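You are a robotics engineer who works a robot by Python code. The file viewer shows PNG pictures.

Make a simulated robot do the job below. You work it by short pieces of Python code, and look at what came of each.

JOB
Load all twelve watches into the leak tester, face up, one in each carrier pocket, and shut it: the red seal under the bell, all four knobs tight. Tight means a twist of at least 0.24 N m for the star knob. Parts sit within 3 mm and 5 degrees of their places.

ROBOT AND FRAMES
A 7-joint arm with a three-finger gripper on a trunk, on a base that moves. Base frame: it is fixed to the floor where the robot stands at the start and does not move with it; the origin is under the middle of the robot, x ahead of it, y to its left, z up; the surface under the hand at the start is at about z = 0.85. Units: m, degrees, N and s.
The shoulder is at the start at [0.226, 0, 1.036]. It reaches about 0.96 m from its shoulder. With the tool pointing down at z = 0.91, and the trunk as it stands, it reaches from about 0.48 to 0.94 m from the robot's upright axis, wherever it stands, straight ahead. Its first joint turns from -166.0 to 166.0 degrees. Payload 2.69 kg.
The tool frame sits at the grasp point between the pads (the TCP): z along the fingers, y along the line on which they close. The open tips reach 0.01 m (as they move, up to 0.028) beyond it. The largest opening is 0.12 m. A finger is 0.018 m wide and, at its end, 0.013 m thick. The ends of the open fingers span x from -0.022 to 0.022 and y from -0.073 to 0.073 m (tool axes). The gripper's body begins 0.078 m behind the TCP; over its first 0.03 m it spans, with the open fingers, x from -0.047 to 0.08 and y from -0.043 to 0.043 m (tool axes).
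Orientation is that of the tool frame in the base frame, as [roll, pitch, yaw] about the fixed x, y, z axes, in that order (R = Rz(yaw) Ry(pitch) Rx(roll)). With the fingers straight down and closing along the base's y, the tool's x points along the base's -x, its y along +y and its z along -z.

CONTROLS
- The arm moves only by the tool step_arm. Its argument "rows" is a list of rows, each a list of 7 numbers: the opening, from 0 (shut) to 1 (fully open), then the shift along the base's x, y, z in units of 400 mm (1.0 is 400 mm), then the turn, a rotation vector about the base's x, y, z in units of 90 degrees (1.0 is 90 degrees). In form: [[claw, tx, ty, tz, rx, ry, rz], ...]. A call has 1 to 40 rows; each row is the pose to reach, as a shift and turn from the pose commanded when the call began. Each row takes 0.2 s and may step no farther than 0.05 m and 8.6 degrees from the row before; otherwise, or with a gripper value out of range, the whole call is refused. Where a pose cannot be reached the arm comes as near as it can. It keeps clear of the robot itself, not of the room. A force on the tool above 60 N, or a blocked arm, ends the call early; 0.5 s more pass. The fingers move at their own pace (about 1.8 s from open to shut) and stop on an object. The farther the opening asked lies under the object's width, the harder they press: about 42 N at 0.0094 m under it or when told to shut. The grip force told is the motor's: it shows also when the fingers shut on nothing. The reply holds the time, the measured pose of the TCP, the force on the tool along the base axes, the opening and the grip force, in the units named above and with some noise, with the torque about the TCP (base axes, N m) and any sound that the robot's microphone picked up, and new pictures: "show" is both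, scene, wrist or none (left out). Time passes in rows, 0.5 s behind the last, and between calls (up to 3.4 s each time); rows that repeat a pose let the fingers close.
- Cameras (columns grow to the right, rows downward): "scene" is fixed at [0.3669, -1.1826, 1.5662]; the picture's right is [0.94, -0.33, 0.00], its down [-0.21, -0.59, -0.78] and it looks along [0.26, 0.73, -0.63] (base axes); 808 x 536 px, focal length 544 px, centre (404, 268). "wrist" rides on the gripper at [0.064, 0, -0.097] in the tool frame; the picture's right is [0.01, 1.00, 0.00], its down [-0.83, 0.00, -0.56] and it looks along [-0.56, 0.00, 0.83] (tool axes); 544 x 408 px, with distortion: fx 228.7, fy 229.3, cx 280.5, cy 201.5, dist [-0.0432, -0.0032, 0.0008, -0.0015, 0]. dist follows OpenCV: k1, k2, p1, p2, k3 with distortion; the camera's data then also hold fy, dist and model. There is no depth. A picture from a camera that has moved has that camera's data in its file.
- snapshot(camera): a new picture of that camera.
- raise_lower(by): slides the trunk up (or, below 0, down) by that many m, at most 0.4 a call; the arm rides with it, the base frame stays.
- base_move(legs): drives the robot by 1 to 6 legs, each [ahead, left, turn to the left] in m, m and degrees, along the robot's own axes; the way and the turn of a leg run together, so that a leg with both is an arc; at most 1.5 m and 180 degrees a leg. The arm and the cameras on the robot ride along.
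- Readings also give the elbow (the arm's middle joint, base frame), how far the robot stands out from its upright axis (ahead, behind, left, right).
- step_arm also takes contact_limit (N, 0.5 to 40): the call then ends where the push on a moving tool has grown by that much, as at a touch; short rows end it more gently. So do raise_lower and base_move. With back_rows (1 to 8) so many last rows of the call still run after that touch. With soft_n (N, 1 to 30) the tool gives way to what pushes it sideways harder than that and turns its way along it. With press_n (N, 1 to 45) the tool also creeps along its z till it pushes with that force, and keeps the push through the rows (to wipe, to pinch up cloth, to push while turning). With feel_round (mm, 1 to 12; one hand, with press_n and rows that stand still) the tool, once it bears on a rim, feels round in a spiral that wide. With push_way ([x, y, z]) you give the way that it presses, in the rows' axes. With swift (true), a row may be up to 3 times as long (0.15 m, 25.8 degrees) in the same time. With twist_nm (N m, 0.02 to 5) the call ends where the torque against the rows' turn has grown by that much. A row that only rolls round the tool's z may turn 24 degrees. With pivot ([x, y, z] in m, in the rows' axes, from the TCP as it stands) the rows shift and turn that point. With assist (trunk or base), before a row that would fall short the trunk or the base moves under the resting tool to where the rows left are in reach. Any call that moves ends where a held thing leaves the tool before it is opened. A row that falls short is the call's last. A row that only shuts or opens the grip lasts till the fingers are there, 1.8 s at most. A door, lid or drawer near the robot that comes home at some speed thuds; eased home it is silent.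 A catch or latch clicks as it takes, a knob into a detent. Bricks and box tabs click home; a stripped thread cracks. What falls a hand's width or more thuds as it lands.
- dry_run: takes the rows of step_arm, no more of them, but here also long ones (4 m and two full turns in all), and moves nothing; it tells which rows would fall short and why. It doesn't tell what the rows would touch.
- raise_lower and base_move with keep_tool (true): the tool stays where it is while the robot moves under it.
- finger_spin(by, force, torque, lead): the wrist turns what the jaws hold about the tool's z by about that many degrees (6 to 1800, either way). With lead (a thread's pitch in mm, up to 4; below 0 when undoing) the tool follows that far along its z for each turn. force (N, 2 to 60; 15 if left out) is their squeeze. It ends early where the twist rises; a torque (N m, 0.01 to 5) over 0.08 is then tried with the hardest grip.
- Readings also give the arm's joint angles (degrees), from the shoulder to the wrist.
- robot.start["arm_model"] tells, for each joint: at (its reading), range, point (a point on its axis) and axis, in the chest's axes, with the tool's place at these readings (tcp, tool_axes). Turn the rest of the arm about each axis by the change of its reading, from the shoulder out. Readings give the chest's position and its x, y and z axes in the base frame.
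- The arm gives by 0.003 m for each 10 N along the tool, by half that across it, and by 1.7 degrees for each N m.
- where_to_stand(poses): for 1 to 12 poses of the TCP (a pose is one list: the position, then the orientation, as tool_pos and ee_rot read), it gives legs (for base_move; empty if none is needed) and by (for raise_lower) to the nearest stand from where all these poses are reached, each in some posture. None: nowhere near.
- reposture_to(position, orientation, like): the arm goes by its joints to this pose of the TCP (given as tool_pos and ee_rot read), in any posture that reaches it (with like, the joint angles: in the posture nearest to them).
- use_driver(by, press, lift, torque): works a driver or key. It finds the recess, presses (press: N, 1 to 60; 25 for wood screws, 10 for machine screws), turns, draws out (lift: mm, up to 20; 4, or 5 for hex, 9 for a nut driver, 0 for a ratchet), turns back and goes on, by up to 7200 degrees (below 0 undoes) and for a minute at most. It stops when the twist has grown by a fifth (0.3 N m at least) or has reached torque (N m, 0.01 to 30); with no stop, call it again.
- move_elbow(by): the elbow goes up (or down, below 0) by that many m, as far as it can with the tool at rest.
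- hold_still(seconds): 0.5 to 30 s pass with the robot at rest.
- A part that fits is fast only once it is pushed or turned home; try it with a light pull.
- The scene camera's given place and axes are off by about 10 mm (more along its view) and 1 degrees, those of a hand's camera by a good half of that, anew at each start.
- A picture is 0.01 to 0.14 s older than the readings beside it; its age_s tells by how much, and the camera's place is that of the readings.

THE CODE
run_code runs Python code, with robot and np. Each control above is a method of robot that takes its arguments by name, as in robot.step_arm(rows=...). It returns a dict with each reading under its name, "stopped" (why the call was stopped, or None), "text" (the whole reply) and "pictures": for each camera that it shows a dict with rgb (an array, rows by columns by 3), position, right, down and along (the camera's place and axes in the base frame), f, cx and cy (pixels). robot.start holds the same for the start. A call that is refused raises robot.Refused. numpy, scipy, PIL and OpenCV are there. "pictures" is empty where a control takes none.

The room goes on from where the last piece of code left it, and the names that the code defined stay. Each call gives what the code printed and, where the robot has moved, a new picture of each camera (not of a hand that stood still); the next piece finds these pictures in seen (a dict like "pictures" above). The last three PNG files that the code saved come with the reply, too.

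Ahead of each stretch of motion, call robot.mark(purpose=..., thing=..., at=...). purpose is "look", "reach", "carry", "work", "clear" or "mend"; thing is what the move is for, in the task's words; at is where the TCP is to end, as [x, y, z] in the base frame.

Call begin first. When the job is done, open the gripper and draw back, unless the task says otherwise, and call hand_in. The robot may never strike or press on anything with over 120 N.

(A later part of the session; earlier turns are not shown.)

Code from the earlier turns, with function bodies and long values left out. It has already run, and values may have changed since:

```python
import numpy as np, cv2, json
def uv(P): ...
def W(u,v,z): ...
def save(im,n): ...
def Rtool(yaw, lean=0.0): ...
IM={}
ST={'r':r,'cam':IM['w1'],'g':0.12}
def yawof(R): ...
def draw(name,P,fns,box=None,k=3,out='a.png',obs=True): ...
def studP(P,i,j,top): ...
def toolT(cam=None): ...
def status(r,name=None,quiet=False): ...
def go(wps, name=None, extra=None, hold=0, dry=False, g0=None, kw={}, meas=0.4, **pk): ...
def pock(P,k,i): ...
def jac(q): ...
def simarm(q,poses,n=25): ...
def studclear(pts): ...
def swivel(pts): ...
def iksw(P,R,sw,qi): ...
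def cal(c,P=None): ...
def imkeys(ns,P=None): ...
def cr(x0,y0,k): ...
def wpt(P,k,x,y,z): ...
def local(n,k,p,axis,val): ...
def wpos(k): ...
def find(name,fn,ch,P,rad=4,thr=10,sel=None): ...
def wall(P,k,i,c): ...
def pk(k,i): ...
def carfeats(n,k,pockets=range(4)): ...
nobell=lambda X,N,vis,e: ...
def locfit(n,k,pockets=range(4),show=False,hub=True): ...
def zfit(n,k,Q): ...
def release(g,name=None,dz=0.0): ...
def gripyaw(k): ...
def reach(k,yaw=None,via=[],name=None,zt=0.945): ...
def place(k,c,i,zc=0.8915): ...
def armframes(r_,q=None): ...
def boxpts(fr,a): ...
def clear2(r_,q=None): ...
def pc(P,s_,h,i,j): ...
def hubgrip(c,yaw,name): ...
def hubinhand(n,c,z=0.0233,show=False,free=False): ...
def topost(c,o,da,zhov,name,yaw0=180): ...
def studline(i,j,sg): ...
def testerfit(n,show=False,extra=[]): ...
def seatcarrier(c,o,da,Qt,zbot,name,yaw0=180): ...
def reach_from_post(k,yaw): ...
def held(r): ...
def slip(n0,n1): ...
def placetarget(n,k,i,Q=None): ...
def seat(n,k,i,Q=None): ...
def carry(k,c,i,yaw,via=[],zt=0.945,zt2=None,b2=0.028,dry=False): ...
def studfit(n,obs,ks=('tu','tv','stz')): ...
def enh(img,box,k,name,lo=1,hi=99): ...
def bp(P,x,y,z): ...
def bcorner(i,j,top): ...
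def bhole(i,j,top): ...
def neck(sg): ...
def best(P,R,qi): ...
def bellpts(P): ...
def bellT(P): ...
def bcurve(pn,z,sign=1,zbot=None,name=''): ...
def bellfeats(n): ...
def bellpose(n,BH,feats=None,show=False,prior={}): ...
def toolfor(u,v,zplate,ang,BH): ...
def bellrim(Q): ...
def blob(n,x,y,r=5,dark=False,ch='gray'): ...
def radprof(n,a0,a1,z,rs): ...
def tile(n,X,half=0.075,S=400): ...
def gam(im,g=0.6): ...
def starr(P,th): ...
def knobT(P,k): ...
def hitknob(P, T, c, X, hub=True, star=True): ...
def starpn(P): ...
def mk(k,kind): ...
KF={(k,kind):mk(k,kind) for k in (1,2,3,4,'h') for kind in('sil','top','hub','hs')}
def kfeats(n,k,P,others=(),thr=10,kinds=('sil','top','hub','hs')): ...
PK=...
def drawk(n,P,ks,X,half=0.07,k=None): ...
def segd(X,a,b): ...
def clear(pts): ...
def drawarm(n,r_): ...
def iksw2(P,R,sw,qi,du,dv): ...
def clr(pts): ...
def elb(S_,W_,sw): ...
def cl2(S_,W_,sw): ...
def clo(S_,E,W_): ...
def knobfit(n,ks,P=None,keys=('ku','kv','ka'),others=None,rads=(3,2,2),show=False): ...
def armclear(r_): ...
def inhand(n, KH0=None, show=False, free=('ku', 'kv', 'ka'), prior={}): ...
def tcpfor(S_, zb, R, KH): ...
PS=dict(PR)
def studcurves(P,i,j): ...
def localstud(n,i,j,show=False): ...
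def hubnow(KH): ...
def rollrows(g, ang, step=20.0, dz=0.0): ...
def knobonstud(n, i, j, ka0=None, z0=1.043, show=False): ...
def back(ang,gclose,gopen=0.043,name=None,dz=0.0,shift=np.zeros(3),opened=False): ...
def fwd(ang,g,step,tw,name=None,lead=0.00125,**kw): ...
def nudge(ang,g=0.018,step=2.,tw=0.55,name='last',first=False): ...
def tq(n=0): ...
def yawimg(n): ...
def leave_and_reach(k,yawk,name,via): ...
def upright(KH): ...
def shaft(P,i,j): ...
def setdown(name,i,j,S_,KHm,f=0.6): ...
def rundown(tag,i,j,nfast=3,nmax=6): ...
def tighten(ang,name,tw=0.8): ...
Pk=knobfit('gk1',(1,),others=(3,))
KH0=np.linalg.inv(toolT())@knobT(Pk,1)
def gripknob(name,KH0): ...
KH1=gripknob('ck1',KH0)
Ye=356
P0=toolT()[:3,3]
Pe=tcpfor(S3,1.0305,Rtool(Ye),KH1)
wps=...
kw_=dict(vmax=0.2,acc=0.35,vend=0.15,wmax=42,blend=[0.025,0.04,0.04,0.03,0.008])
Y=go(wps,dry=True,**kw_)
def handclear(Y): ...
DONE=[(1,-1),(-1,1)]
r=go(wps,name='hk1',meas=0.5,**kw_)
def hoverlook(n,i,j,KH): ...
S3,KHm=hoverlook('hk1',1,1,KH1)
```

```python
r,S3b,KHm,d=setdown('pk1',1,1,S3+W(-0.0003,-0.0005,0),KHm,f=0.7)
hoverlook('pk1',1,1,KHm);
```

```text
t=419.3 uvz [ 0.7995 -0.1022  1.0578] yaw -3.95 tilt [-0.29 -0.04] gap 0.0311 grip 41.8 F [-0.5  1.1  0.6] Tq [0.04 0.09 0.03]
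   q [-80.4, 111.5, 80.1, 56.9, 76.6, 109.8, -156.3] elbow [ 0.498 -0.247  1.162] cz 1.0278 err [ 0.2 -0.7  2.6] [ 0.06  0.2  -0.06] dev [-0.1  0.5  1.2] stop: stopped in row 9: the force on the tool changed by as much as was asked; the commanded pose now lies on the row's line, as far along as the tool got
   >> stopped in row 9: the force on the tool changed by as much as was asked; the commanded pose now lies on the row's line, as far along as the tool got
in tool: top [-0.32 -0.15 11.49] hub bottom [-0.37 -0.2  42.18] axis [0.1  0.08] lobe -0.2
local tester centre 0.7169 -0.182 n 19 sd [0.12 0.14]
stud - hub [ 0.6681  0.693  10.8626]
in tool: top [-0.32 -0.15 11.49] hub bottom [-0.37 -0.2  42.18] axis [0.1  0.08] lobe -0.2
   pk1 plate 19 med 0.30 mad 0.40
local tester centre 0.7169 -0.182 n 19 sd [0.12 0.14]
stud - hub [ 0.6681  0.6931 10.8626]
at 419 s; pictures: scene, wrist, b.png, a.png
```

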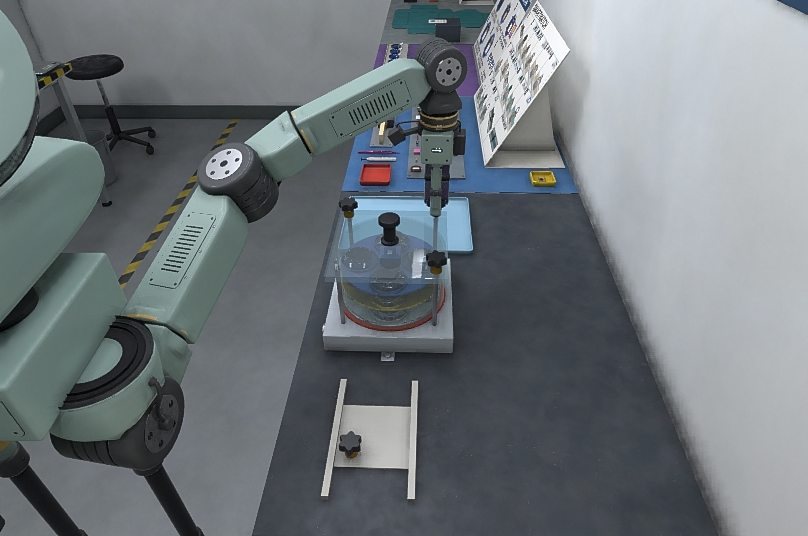

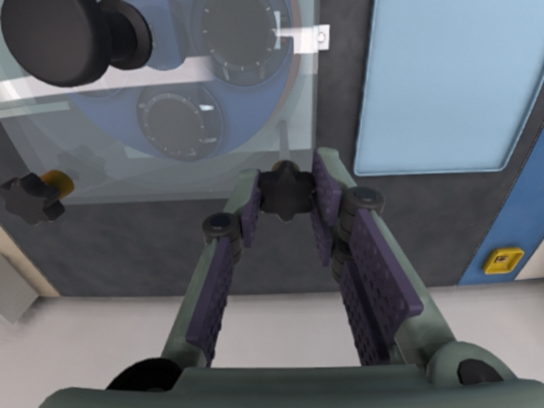

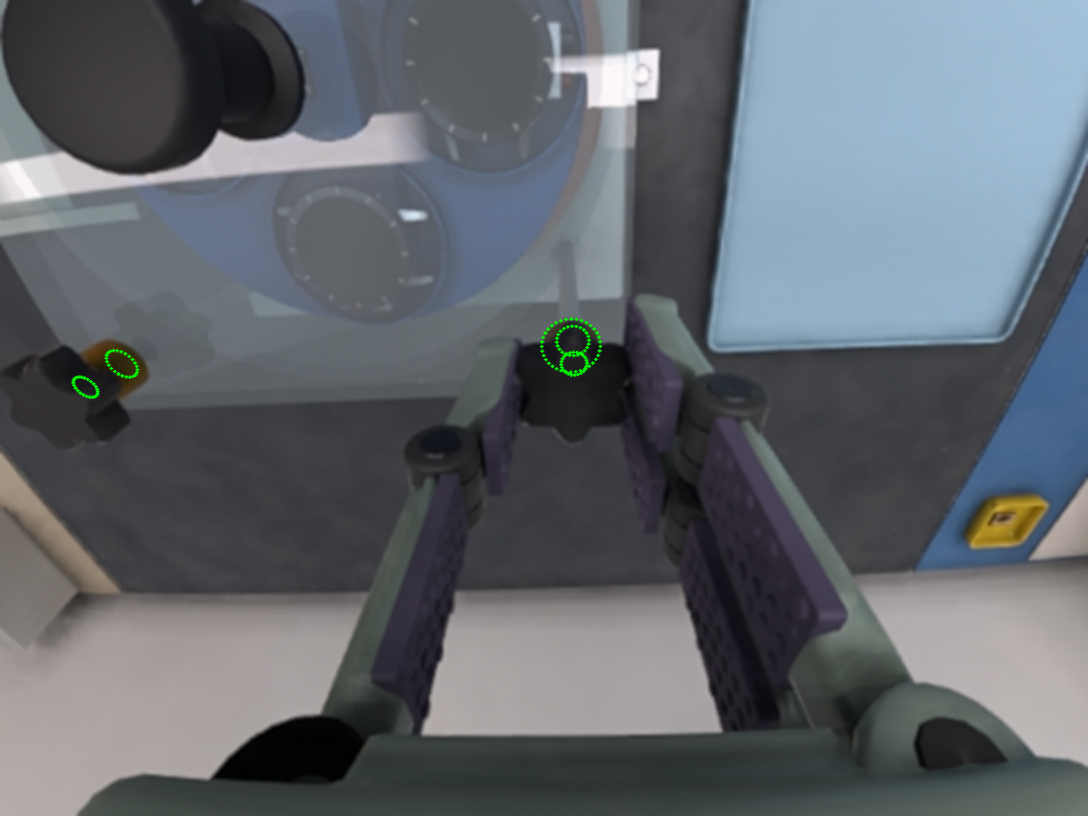

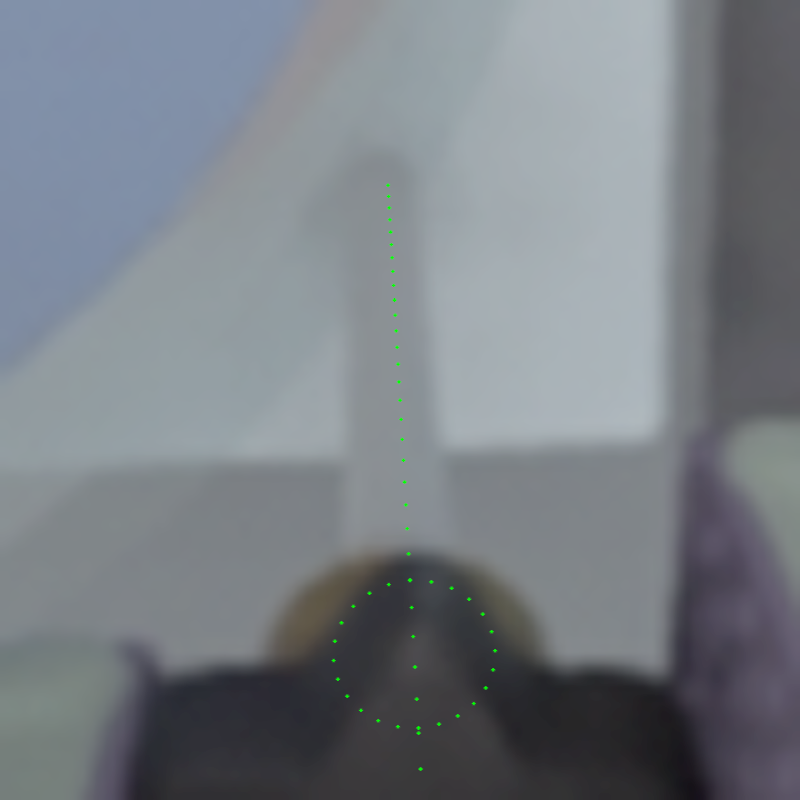

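```python
def rundown(tag,i,j):
    T=toolT();z0=T[2,3]
    robot.mark(purpose='work',thing='star knob',at=[float(T[0,3]),float(T[1,3]),float(z0-0.005)])
    y0=yawof(T[:3,:3])
    r=robot.step_arm(rows=rollrows(0.018,300),press_n=4,twist_nm=0.2);status(r,'t%s0'%tag);ST['C']=toolT().copy()
    tot=(y0-yawof(toolT()[:3,:3])+10)%360-10;print('   turned %.1f dz %.1f'%(tot,1000*(toolT()[2,3]-z0)))
    g=0.0245
    for k in range(1,5):
        if r['stopped'] or np.linalg.norm(r['force'])>10: break
        dz=max(0,r['force'][2])*0.0003
        r=back(300,g,name='b%s%d'%(tag,k),dz=dz)
        if r['stopped'] or np.linalg.norm(r['force'])>10 or not 0.029<r['finger_gap']<0.034: print('CHECK');break
        if k<4: r,a=fwd(300,g,20.,0.2,name='t%s%d'%(tag,k))
        else:
            st=[6,13,18,18,18,18,16,14,12,10,9,8,7]+[6]*3+[5]*23;s=np.cumsum(st);y1=yawof(toolT()[:3,:3])
            r=robot.step_arm(rows=[[g/0.12,0,0,float(-0.00125*x/360/0.4),0,0,float(-x/90)] for x in s],twist_nm=0.32);ST['g']=g;status(r,'t%s%d'%(tag,k));ST['C']=toolT().copy()
            a=(y1-yawof(toolT()[:3,:3])+10)%360-10;print('   turned %.1f of %d'%(a,s[-1]))
        tot+=a
    print('total',tot,'TCP dz',1000*(toolT()[2,3]-z0));return r
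r=rundown('1',1,1)
IM['k1s']=ST['cam'];knobonstud('k1s',1,1);armclear(r)
```

```text
t=423.1 uvz [ 0.7997 -0.1028  1.0572] yaw 55.85 tilt [ 0.08 -0.27] gap 0.0311 grip 41.4 F [ 0.2 -1.2  5.1] Tq [0.15 0.06 0.  ]
   q [-79.4, 106.8, 71.7, 57.1, 84.7, 114.2, 143.0] elbow [ 0.503 -0.241  1.146] cz 1.0279 err [ 0.2 -0.6 -0.6] [-0.1  -0.17 59.8 ] dev [ 1.   1.  -0.3] stop: None
   turned 300.2 dz -0.6
t=428.4 uvz [ 0.7999 -0.1022  1.0571] yaw -3.88 tilt [-0.1 -0.3] gap 0.0311 grip 22.6 F [-0.4  0.   0.3] Tq [-0.02  0.    0.02]
   q [-80.8, 114.7, 86.0, 56.7, 70.6, 106.6, -155.3] elbow [ 0.494 -0.255  1.183] cz 1.0277 err [ 0.3  0.6 -0.2] [ -0.04  -0.13 -59.73] dev [ 0.1  0.9 -0.9] stop: None
t=432.1 uvz [ 0.7991 -0.1009  1.0564] yaw 55.94 tilt [ 0.25 -0.11] gap 0.0311 grip 22.3 F [ 0.3 -0.1  0.6] Tq [-0.05 -0.02  0.04]
   q [-80.1, 108.4, 74.6, 57.4, 81.7, 112.3, 143.0] elbow [ 0.498 -0.241  1.152] cz 1.0274 err [-0.8  1.2 -0.6] [ 0.11 -0.1  59.82] dev [ 1.5 -0.2  0.4] stop: None
   turned 300.2 dz -0.6
t=436.8 uvz [ 0.8001 -0.1026  1.0557] yaw -3.88 tilt [ 0.   -0.06] gap 0.0311 grip 25.4 F [-0.6 -1.4 -0.2] Tq [-0.    0.03  0.04]
   q [-81.2, 114.3, 85.4, 57.6, 71.2, 106.4, -155.8] elbow [ 0.494 -0.251  1.178] cz 1.0284 err [ 1.  -1.7 -0.7] [  0.17   0.14 -59.82] dev [-0.1  2.4 -0.3] stop: None
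t=440.6 uvz [ 0.7998 -0.1021  1.055 ] yaw 56.07 tilt [0.07 0.02] gap 0.0311 grip 24.5 F [ 0.5 -1.  -0.9] Tq [ 0.   -0.01  0.  ]
   q [-80.2, 108.1, 74.5, 57.8, 82.1, 112.3, 142.7] elbow [ 0.498 -0.238  1.15 ] cz 1.0286 err [-0.3  0.5 -0.7] [ 0.03 -0.04 59.95] dev [ 0.4  1.1 -0.5] stop: None
   turned 300.1 dz -0.7
t=445.7 uvz [ 0.7992 -0.1005  1.0557] yaw -4.05 tilt [-0.    0.06] gap 0.0311 grip 25.8 F [-0.7 -1.1  0.6] Tq [0.02 0.06 0.04]
   q [-81.2, 114.9, 86.3, 57.4, 70.4, 106.0, -155.3] elbow [ 0.491 -0.251  1.181] cz 1.0271 err [-0.6  1.6  0.7] [  0.07   0.11 -60.12] dev [ 2.4 -1.  -0.1] stop: None
t=449.5 uvz [ 0.801  -0.1011  1.0557] yaw 55.86 tilt [-0.07 -0.  ] gap 0.0311 grip 25.0 F [ 1.7 -0.4  1.7] Tq [-0.06  0.03  0.04]
   q [-80.1, 108.0, 74.6, 57.9, 82.1, 112.3, 142.8] elbow [ 0.498 -0.243  1.15 ] cz 1.0306 err [ 1.8 -0.6 -0. ] [-0.02  0.03 59.91] dev [-0.1 -0.6 -0.2] stop: None
   turned 300.1 dz -0.0
t=454.7 uvz [ 0.8003 -0.1024  1.0553] yaw -4.05 tilt [ 0.   -0.07] gap 0.0311 grip 25.5 F [ 0.3 -1.5 -0.1] Tq [-0.07 -0.02 -0.03]
   q [-81.2, 114.4, 85.6, 57.6, 71.0, 106.3, -155.6] elbow [ 0.491 -0.253  1.18 ] cz 1.0282 err [-0.7 -1.3 -0.4] [ -0.1   -0.11 -59.91] dev [-0.5  1.5 -1. ] stop: None
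t=461.5 uvz [ 0.8005 -0.1026  1.0542] yaw 100.56 tilt [ 0.09 -0.11] gap 0.0311 grip 25.2 F [-0.3 -0.9  0.2] Tq [ 0.16  0.11 -0.18]
   q [-80.4, 109.1, 76.3, 57.8, 80.1, 111.3, 98.3] elbow [ 0.496 -0.242  1.155] cz 1.0277 err [ 0.2 -0.3 -1.1] [ -0.11   0.11 104.6 ] dev [-0.7  2.2  0.2] stop: stopped in row 31: the torque grew by the amount asked; the commanded pose is now the measured one
   >> stopped in row 31: the torque grew by the amount asked; the commanded pose is now the measured one
   turned 255.4 of 300
total 1455.9181220597018 TCP dz -3.605852536940901
local tester centre 0.7182 -0.1816 n 27 sd [0.06 0.15]
knob top z 1.0404, hub over plate -1.3 mm off stud [-1.2 -0.2] in tool [-1.1 -0.1 13.8] lobe vs tool -0.0 n 65
swivel 92.3 clear upper/fore [0.182 0.169]
at 462 s; pictures: scene, wrist
```

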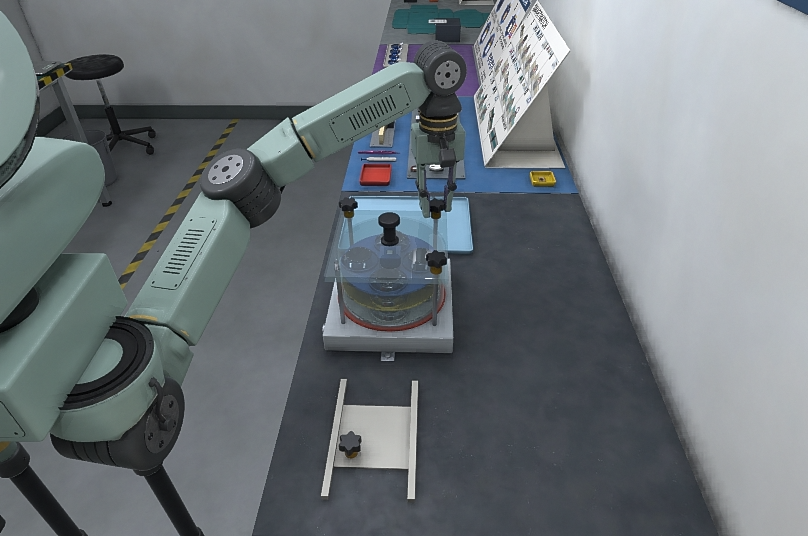

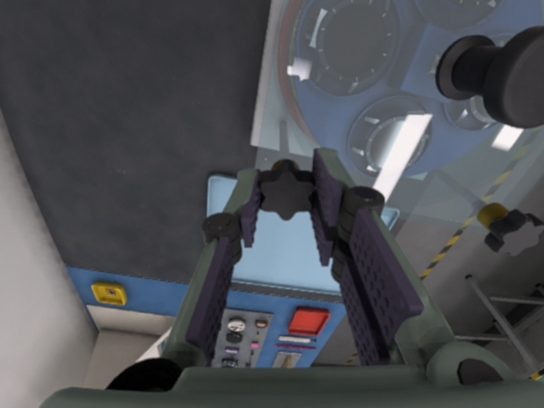

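```python
r=nudge(3,g=0.0245,step=1.5,tw=1.3,name='n1a')
for n in('k1s','n1a'):
    Q_,K_=knobonstud(n,1,1);print(n,'knob angle %.2f'%(np.degrees(Q_['kah'])%60))
```

```text
t=462.3 uvz [ 0.7998 -0.1019  1.0543] yaw 98.84 tilt [ 0.01 -0.15] gap 0.0311 grip 25.1 F [ 0.4 -1.1  0. ] Tq [-0.04 -0.13  0.37]
   q [-80.4, 109.1, 76.3, 57.6, 80.2, 111.4, 100.2] elbow [ 0.495 -0.241  1.154] cz 1.0277 err [-0.7  0.7  0. ] [-0.04  0.07 -1.72] dev [-0.   0.9 -0.4] stop: None
   turned 1.7 torque z 0.37 
local tester centre 0.7182 -0.1816 n 27 sd [0.06 0.15]
knob top z 1.0404, hub over plate -1.3 mm off stud [-1.2 -0.2] in tool [-1.1 -0.1 13.8] lobe vs tool -0.0 n 65
k1s knob angle 40.53
local tester centre 0.7175 -0.1809 n 25 sd [0.06 0.11]
knob top z 1.0404, hub over plate -1.2 mm off stud [-1.1 -0.2] in tool [-1.1 -0.2 13.8] lobe vs tool 0.0 n 65
n1a knob angle 38.86
at 462 s; pictures: scene, wrist
```

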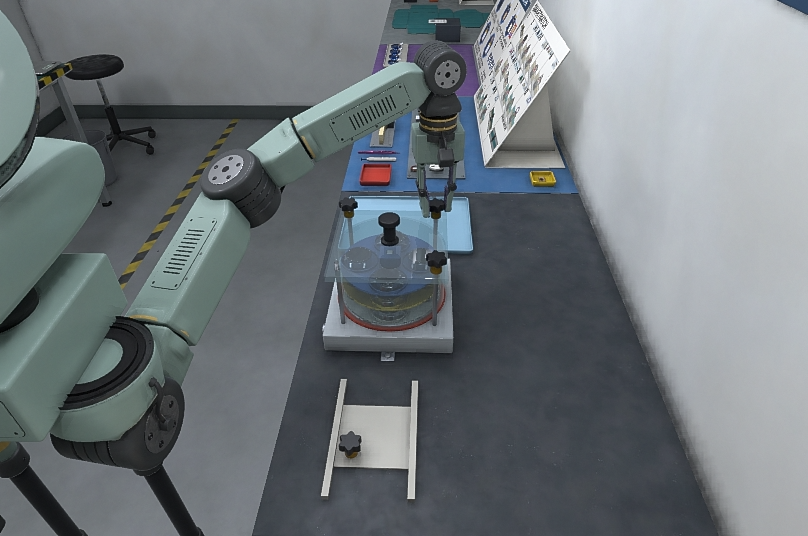

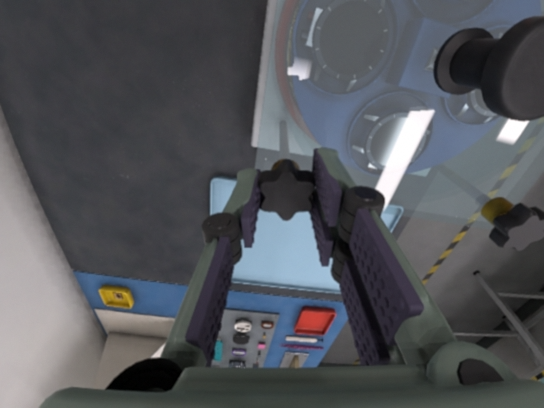

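```python
r=nudge(2,g=0.0245,step=1.0,tw=1.3,name='n1b')
Q_,K_=knobonstud('n1b',1,1);print('knob angle %.2f'%(np.degrees(Q_['kah'])%60))
```

```text
t=463.0 uvz [ 0.8006 -0.1026  1.0541] yaw 96.75 tilt [ 0.09 -0.26] gap 0.0311 grip 25.1 F [ 0.8 -0.2 -0.3] Tq [-0.09  0.16  0.45]
   q [-80.3, 109.0, 76.2, 57.6, 80.2, 111.4, 102.2] elbow [ 0.495 -0.241  1.154] cz 1.0277 err [ 0.8 -0.7 -0.2] [-0.11 -0.09 -2.09] dev [-1.   1.1  0.8] stop: None
   turned 2.1 torque z 0.45 
local tester centre 0.7182 -0.1818 n 24 sd [0.07 0.14]
knob top z 1.0404, hub over plate -1.3 mm off stud [-0.9 -0.1] in tool [-1.  -0.2 13.7] lobe vs tool 0.3 n 64
knob angle 37.05
at 463 s; pictures: scene, wrist
```

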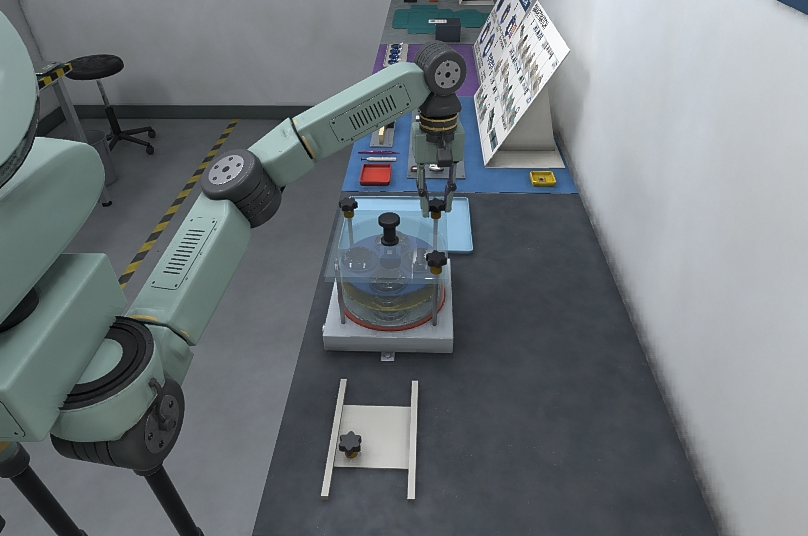

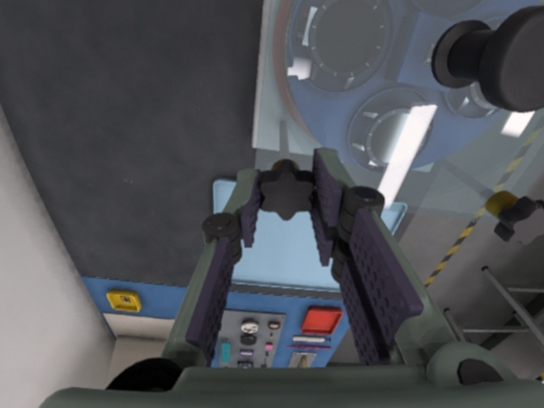

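```python
wps=leave_and_reach(3,268.8,'gk3',dict(y0=97,zu=1.098,pts=[(W(0.77,-0.25,1.102),0.42),(W(0.70,-0.425,1.035),0.8)]))
kw_=dict(vmax=0.2,acc=0.35,vend=0.12,wmax=42,blend=[0.012,0.04,0.04,0.025])
Y=go(wps,dry=True,**kw_);handclear(Y)
for y in Y[::2]: print(uv(y[:3]).round(3),np.degrees(y[3:6]).round(0))
knobonstud('gk3o',1,1);
```

```text
t=463.6 uvz [ 0.8003 -0.1025  1.054 ] yaw 96.15 tilt [ 0.01 -0.27] gap 0.0434 grip 0.3 F [ 0.  -0.1  0.5] Tq [ 0.   -0.01  0.01]
   q [-80.3, 109.0, 76.2, 57.6, 80.2, 111.5, 102.8] elbow [ 0.495 -0.241  1.154] cz 1.0277 err [-0.3  0.1 -0.1] [-0.    0.08 -0.6 ] dev [-0.4  1.9  0.1] stop: None
   >> mean force: [0.2, -0.31, -0.06]
28 every row is in reach
handle fingers 0.014 hub 0.037
(1, -1) fingers 0.012 hub 0.012
(-1, 1) fingers 0.106 hub 0.135
[ 0.8   -0.103  1.061] [ 0. -0.  1.]
[ 0.798 -0.114  1.098] [ 0. -0.  9.]
[ 0.791 -0.149  1.099] [ 0. -0. 26.]
[ 0.784 -0.185  1.1  ] [ 0.  0. 42.]
[ 0.776 -0.22   1.101] [ 0.  0. 59.]
[ 0.766 -0.259  1.097] [ 0.  0. 76.]
[ 0.749 -0.302  1.082] [ 0.  0. 92.]
[ 0.731 -0.346  1.065] [  0.   0. 109.]
[ 0.714 -0.391  1.048] [  0.   0. 125.]
[ 0.697 -0.433  1.023] [  0.   0. 142.]
[ 0.683 -0.469  0.986] [  0.   0. 158.]
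[ 0.672 -0.496  0.954] [  0.   0. 170.]
[ 0.669 -0.503  0.917] [  0.   0. 173.]
[ 0.669 -0.503  0.897] [  0.   0. 173.]
local tester centre 0.7178 -0.1816 n 24 sd [0.07 0.13]
knob top z 1.0405, hub over plate -1.2 mm off stud [-0.9 -0.3] in tool [-0.9 -0.1 13.5] lobe vs tool 0.9 n 76
at 464 s; pictures: scene, wrist
```

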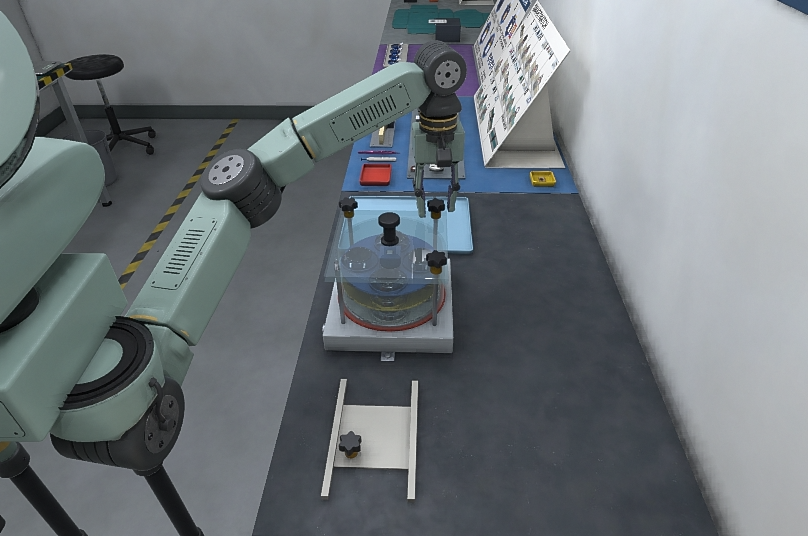

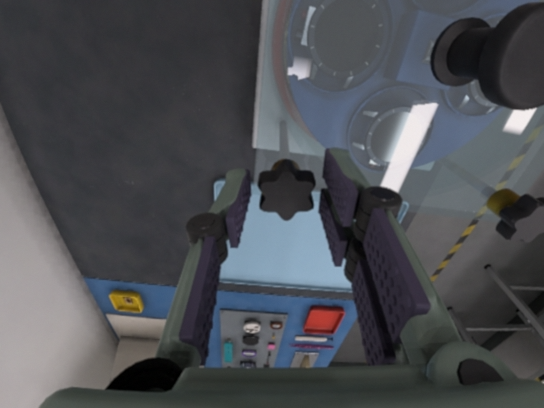

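```python
wps[1]=(W(0.77,-0.26,1.112),wps[1][1],None);wps[0]=(wps[0][0]+[0,0,0.003],wps[0][1],None)
ST['C'][:3,3]-=W(0.0006,0.0003,0)
r=go(wps,name='gk3',meas=0.0,**kw_);armclear(r)
Pk=knobfit('gk3',(3,),others=())
KH0=np.linalg.inv(toolT())@knobT(Pk,3);print('knob in tool',1000*KH0[:3,3])
save(drawk('gk3',Pk,(3,),W(0.6692,-0.5028,0.88),half=0.045),'a.png')
```

```text
t=465.5 uvz [ 0.7828 -0.195   1.1081] yaw 141.40 tilt [-0.28  0.14] gap 0.0427 grip 0.1 F [ 1.   0.4 -0.3] Tq [ 0.   -0.03 -0.04]
   q [-85.6, 113.5, 69.4, 74.1, 71.2, 115.1, 42.1] elbow [ 0.465 -0.246  1.181] cz 1.0276 err [113.6 307.8 213.6] [  -0.24    0.31 -127.4 ] dev [-0.6  0.7 -0.5] stop: None
   >> out of reach, approached as far as the arm can: row 8 (row 8: the arm would meet the robot's body; short by 0.013 m and 5.0 degrees)
swivel 91.1 clear upper/fore [0.217 0.217]
knob 3 {'ku': 0.6691, 'kv': -0.5029} yaw 88.8 d mm [-0.1, -0.1]
knob in tool [104.4183 311.3512 225.7744]
at 466 s; pictures: scene, wrist, a.png
```

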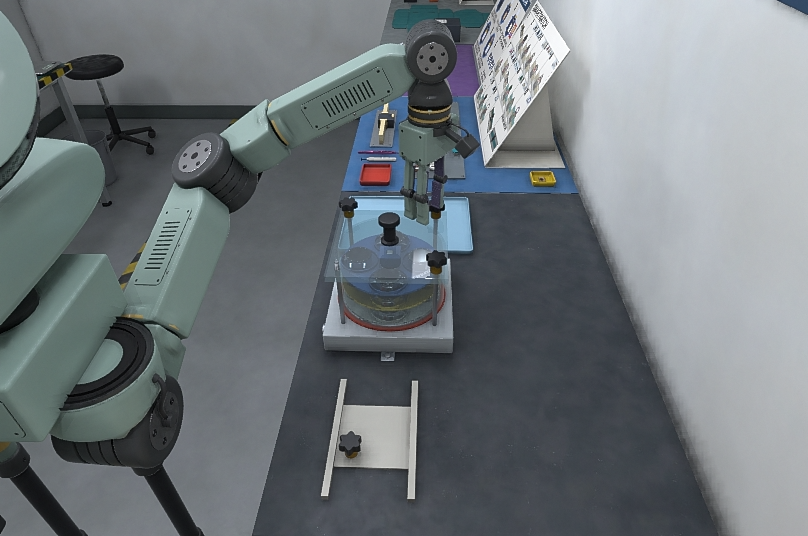

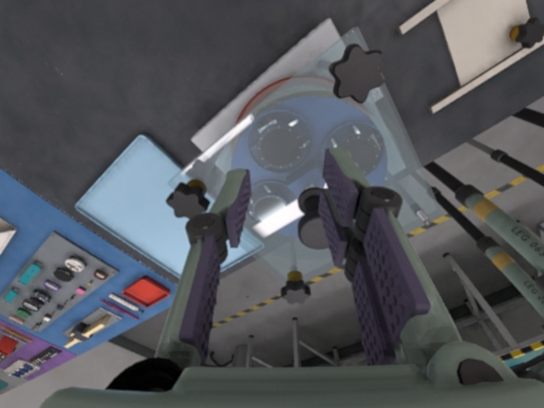

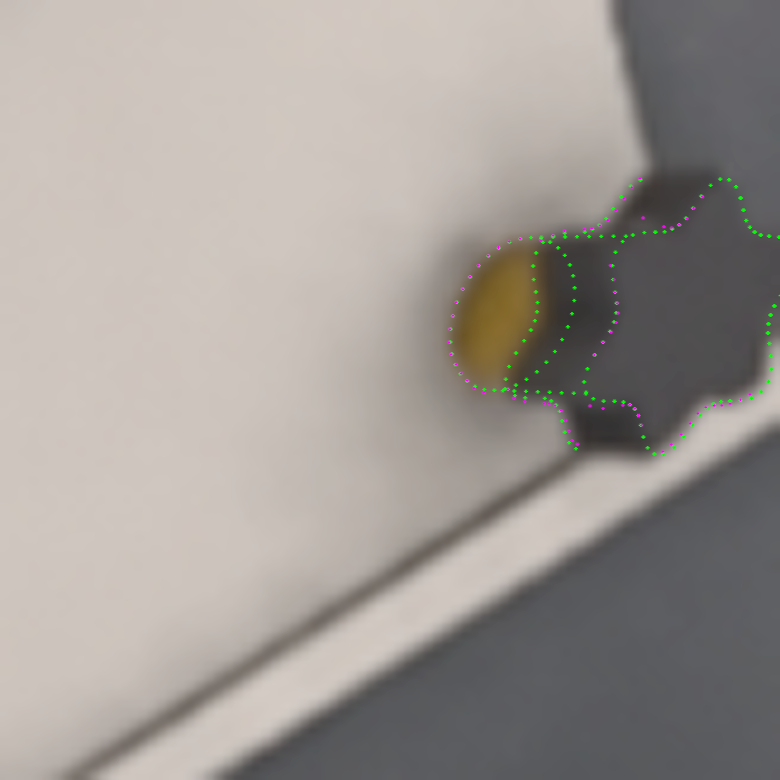

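```python
ST['C']=toolT().copy();ST['g']=0.043
Pg=W(PK['ku3']-0.0007,PK['kv3']-0.0005,0.8945)
wps=[(W(0.762,-0.265,1.097),Rtool(168),None),(W(0.70,-0.425,1.035),Rtool(235),None),(Pg+[0,0,0.055],Rtool(268.8),None),(Pg,Rtool(268.8),None)]
kw_=dict(vmax=0.2,acc=0.35,vend=0.12,wmax=42,blend=[0.04,0.04,0.025])
Y=go(wps,dry=True,**kw_);handclear(Y)
for y in Y[::2]: print(uv(y[:3]).round(3),np.degrees(y[3:6]).round(0))
```

```text
22 every row is in reach
handle fingers 0.020 hub 0.038
(1, -1) fingers 0.013 hub 0.013
(-1, 1) fingers 0.124 hub 0.151
[ 0.782 -0.199  1.107] [-0. -0.  2.]
[ 0.772 -0.23   1.103] [-0. -0. 13.]
[ 0.759 -0.273  1.093] [-0. -0. 30.]
[ 0.743 -0.313  1.078] [-0. -0. 47.]
[ 0.728 -0.353  1.063] [-0. -0. 63.]
[ 0.713 -0.392  1.048] [-0. -0. 80.]
[ 0.697 -0.432  1.024] [ 0. -0. 97.]
[ 0.682 -0.469  0.987] [  0.  -0. 112.]
[ 0.671 -0.496  0.954] [  0.  -0. 124.]
[ 0.669 -0.503  0.917] [  0.  -0. 127.]
[ 0.669 -0.503  0.897] [  0.  -0. 127.]
at 466 s; pictures: scene, wrist
```

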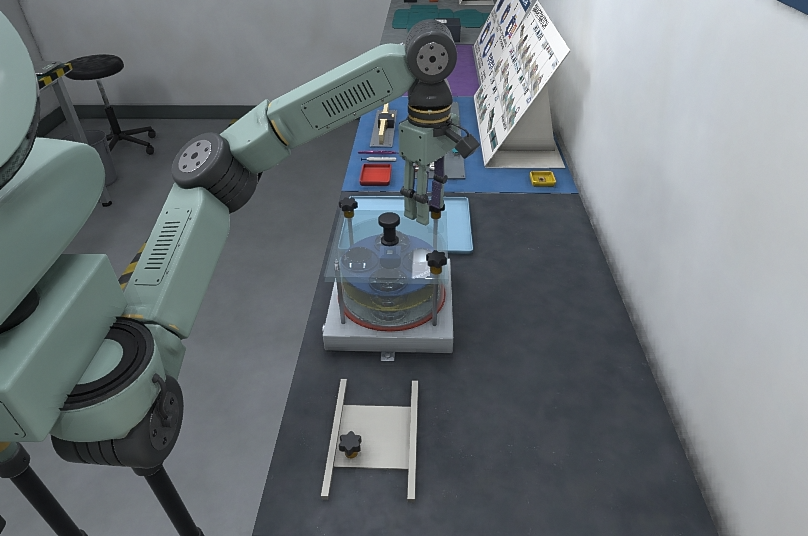

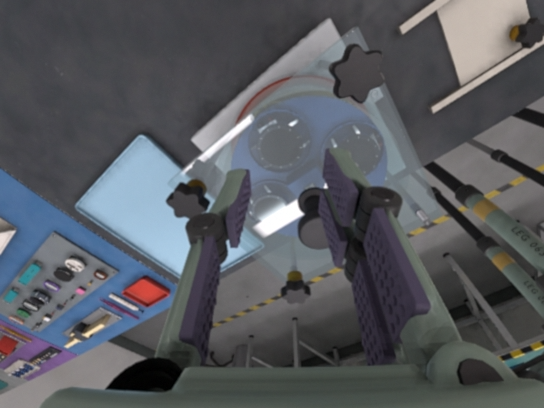

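```python
wps[-1]=(Pg+[0,0,0.03],Rtool(268.8),None);wps[-2]=(Pg+[0,0,0.065],Rtool(268.8),None)
Y=go(wps,dry=True,**kw_)
r=go(wps,name='ak3',meas=1,**kw_);armclear(r)
Pk=knobfit('ak3',(3,),others=())
KH0=np.linalg.inv(toolT())@knobT(Pk,3);print('knob in tool',1000*KH0[:3,3])
```

```text
22 every row is in reach
t=470.3 uvz [ 0.6677 -0.5028  0.9246] yaw -91.42 tilt [-0.16  0.25] gap 0.0427 grip 0.1 F [ 0.3  0.4 -0.5] Tq [-0.03 -0.02  0.  ]
   q [-91.8, 109.4, 68.1, 142.4, 61.2, 87.5, -141.8] elbow [ 0.429 -0.233  1.16 ] cz 1.029 err [-0.9  0.6  0.1] [ 0.25  0.16 -0.22] dev [ 0.2 -0.4 -1.1] stop: None
swivel 77.1 clear upper/fore [0.229 0.185]
knob 3 {'ku': 0.6684, 'kv': -0.5032} yaw 89.2 d mm [-0.8, -0.4]
knob in tool [-0.6335  0.897  42.4167]
at 470 s; pictures: scene, wrist
```

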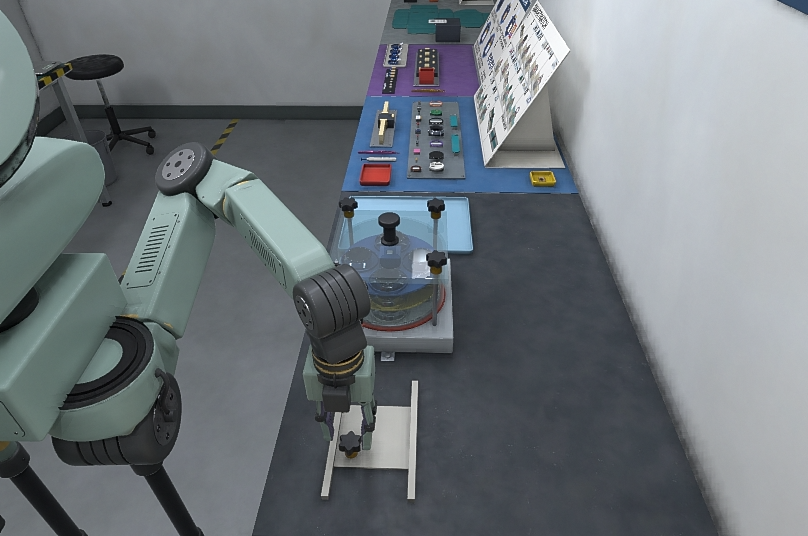

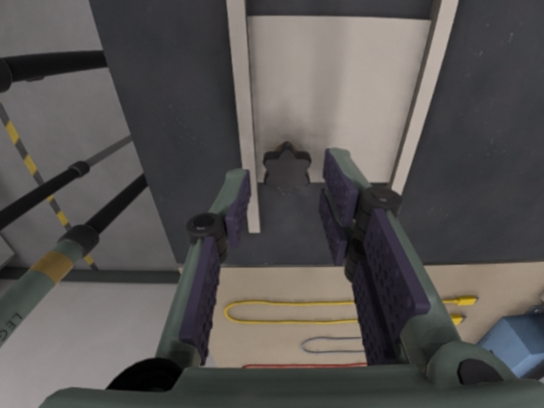

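```python
Pt=W(Pk['ku3'],Pk['kv3'],0.8945)
r=go([(Pt,Rtool(269.0),None)],name='gk3',vmax=0.06,acc=0.12,meas=0.7);armclear(r)
Pk=knobfit('gk3',(3,),others=())
KH0=np.linalg.inv(toolT())@knobT(Pk,3);print('knob in tool',1000*KH0[:3,3])
if np.abs(KH0[:2,3]).max()<0.002 and abs(KH0[2,3]-0.0124)<0.002:
    KH3=gripknob('ck3',KH0)
    S4=studP(PS,-1,-1,1);Ye=332
    P0=toolT()[:3,3];Pe=tcpfor(S4,1.0305,Rtool(Ye),KH3);print(uv(Pe))
    wps=[(P0+[0,0,0.04],Rtool(269),None),(W(0.655,-0.41,1.04),Rtool(298),None),(W(0.640,-0.315,1.088),Rtool(322),None),(Pe+[0,0,0.01],Rtool(Ye),None),(Pe,Rtool(Ye),None)]
    kw_=dict(vmax=0.2,acc=0.35,vend=0.15,wmax=42,blend=[0.025,0.04,0.03,0.008])
    Y=go(wps,dry=True,**kw_);DONE=[(1,-1),(-1,1),(1,1)];handclear(Y)
    for y in Y: print(uv(y[:3]).round(3),np.degrees(y[3:6]).round(0))
```

```text
t=471.8 uvz [ 0.6689 -0.5029  0.895 ] yaw -91.02 tilt [-0.19 -0.07] gap 0.0427 grip 0.1 F [ 0.1  0.  -0.6] Tq [-0.04  0.02 -0.03]
   q [-91.2, 108.4, 73.5, 144.2, 65.9, 84.4, -143.0] elbow [ 0.432 -0.23   1.151] cz 1.029 err [0.5 0.3 0.5] [-0.07  0.19 -0.02] dev [ 0.1  0.1 -1.3] stop: None
swivel 76.6 clear upper/fore [0.222 0.168]
knob 3 {'ku': 0.6682, 'kv': -0.5037} yaw 88.7 d mm [-1.0, -0.9]
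knob in tool [-0.781  -0.6304 12.7982]
t=472.7 uvz [ 0.6682 -0.5039  0.8946] yaw -91.04 tilt [-0.11 -0.09] gap 0.031 grip 35.0 F [0.1 0.9 0.6] Tq [-0.02 -0.02 -0.02]
   q [-91.2, 108.4, 73.4, 144.4, 65.9, 84.3, -143.2] elbow [ 0.432 -0.23   1.151] cz 1.029 err [ 0.3 -0.   0.1] [-0.09  0.11 -0.04] dev [-0.  -0.  -2.2] stop: None
in tool: top [ 0.1  -0.17 12.8 ] hub bottom [ 0.14 -0.07 43.49] axis [-0.08 -0.19] lobe -0.3
[ 0.6335 -0.2623  1.074 ]
14 every row is in reach
handle fingers 0.056 hub 0.087
(1, -1) fingers 0.105 hub 0.135
(-1, 1) fingers 0.106 hub 0.137
(1, 1) fingers 0.173 hub 0.204
[ 0.668 -0.504  0.902] [ 0. -0.  0.]
[ 0.668 -0.503  0.921] [ 0. -0.  0.]
[ 0.666 -0.489  0.951] [ 0. -0.  5.]
[ 0.663 -0.464  0.979] [ 0. -0. 12.]
[ 0.659 -0.438  1.008] [ 0. -0. 20.]
[ 0.655 -0.411  1.034] [ 0. -0. 28.]
[ 0.65  -0.381  1.054] [ 0. -0. 36.]
[ 0.646 -0.351  1.07 ] [ 0. -0. 44.]
[ 0.642 -0.325  1.082] [ 0. -0. 50.]
[ 0.638 -0.3    1.086] [ 0. -0. 56.]
[ 0.636 -0.281  1.085] [ 0. -0. 59.]
[ 0.634 -0.267  1.084] [ 0. -0. 62.]
[ 0.634 -0.262  1.077] [ 0. -0. 63.]
[ 0.634 -0.262  1.074] [ 0. -0. 63.]
at 473 s; pictures: scene, wrist
```

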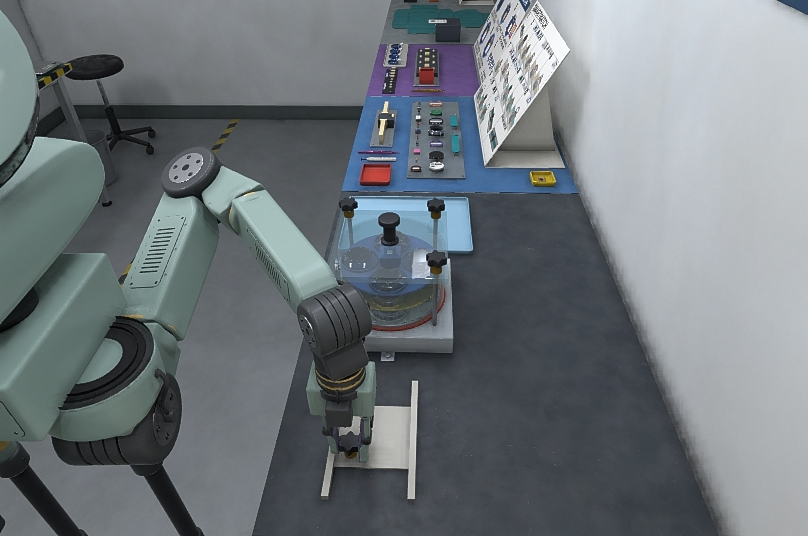

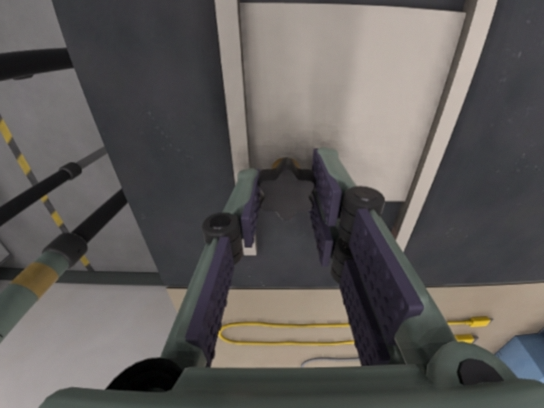

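```python
robot.mark(purpose='carry',thing='star knob',at=[float(x) for x in Pe-[0,0,0.015]])
r=go(wps,name='hk3',meas=0.5,**kw_);armclear(r)
S4,KHm=hoverlook('hk3',-1,-1,KH3)
print(robot.dry_run(rows=[[0.15,0,0,-0.015/0.4,0,0,0]]+[[0.15,0,0,-0.016/0.4,0,0,-x/90] for x in range(20,301,20)])['text'])
```

```text
t=475.9 uvz [ 0.6336 -0.2618  1.0733] yaw -28.02 tilt [-0.01  0.19] gap 0.031 grip 42.1 F [-0.3 -0.7 -0.2] Tq [ 0.   -0.03 -0.02]
   q [-113.5, 110.1, 58.8, 109.2, 59.1, 110.3, -158.5] elbow [ 0.302 -0.252  1.167] cz 1.0266 err [ 0.1  0.6 -0.7] [ 0.18  0.01 -0.02] dev [ 0.8 -1.1 -0.8] stop: None
swivel 90.1 clear upper/fore [0.304 0.26 ]
in tool: top [ 0.33 -0.15 12.8 ] hub bottom [ 0.37 -0.05 43.49] axis [-0.08 -0.19] lobe -0.6
   hk3 plate 45 med -0.24 mad 0.42
local tester centre 0.7164 -0.1817 n 45 sd [0.09 0.1 ]
stud - hub [-0.2743 -0.4221 -3.3423]
every row is in reach
at 476 s; pictures: scene, wrist, b.png, a.png
```

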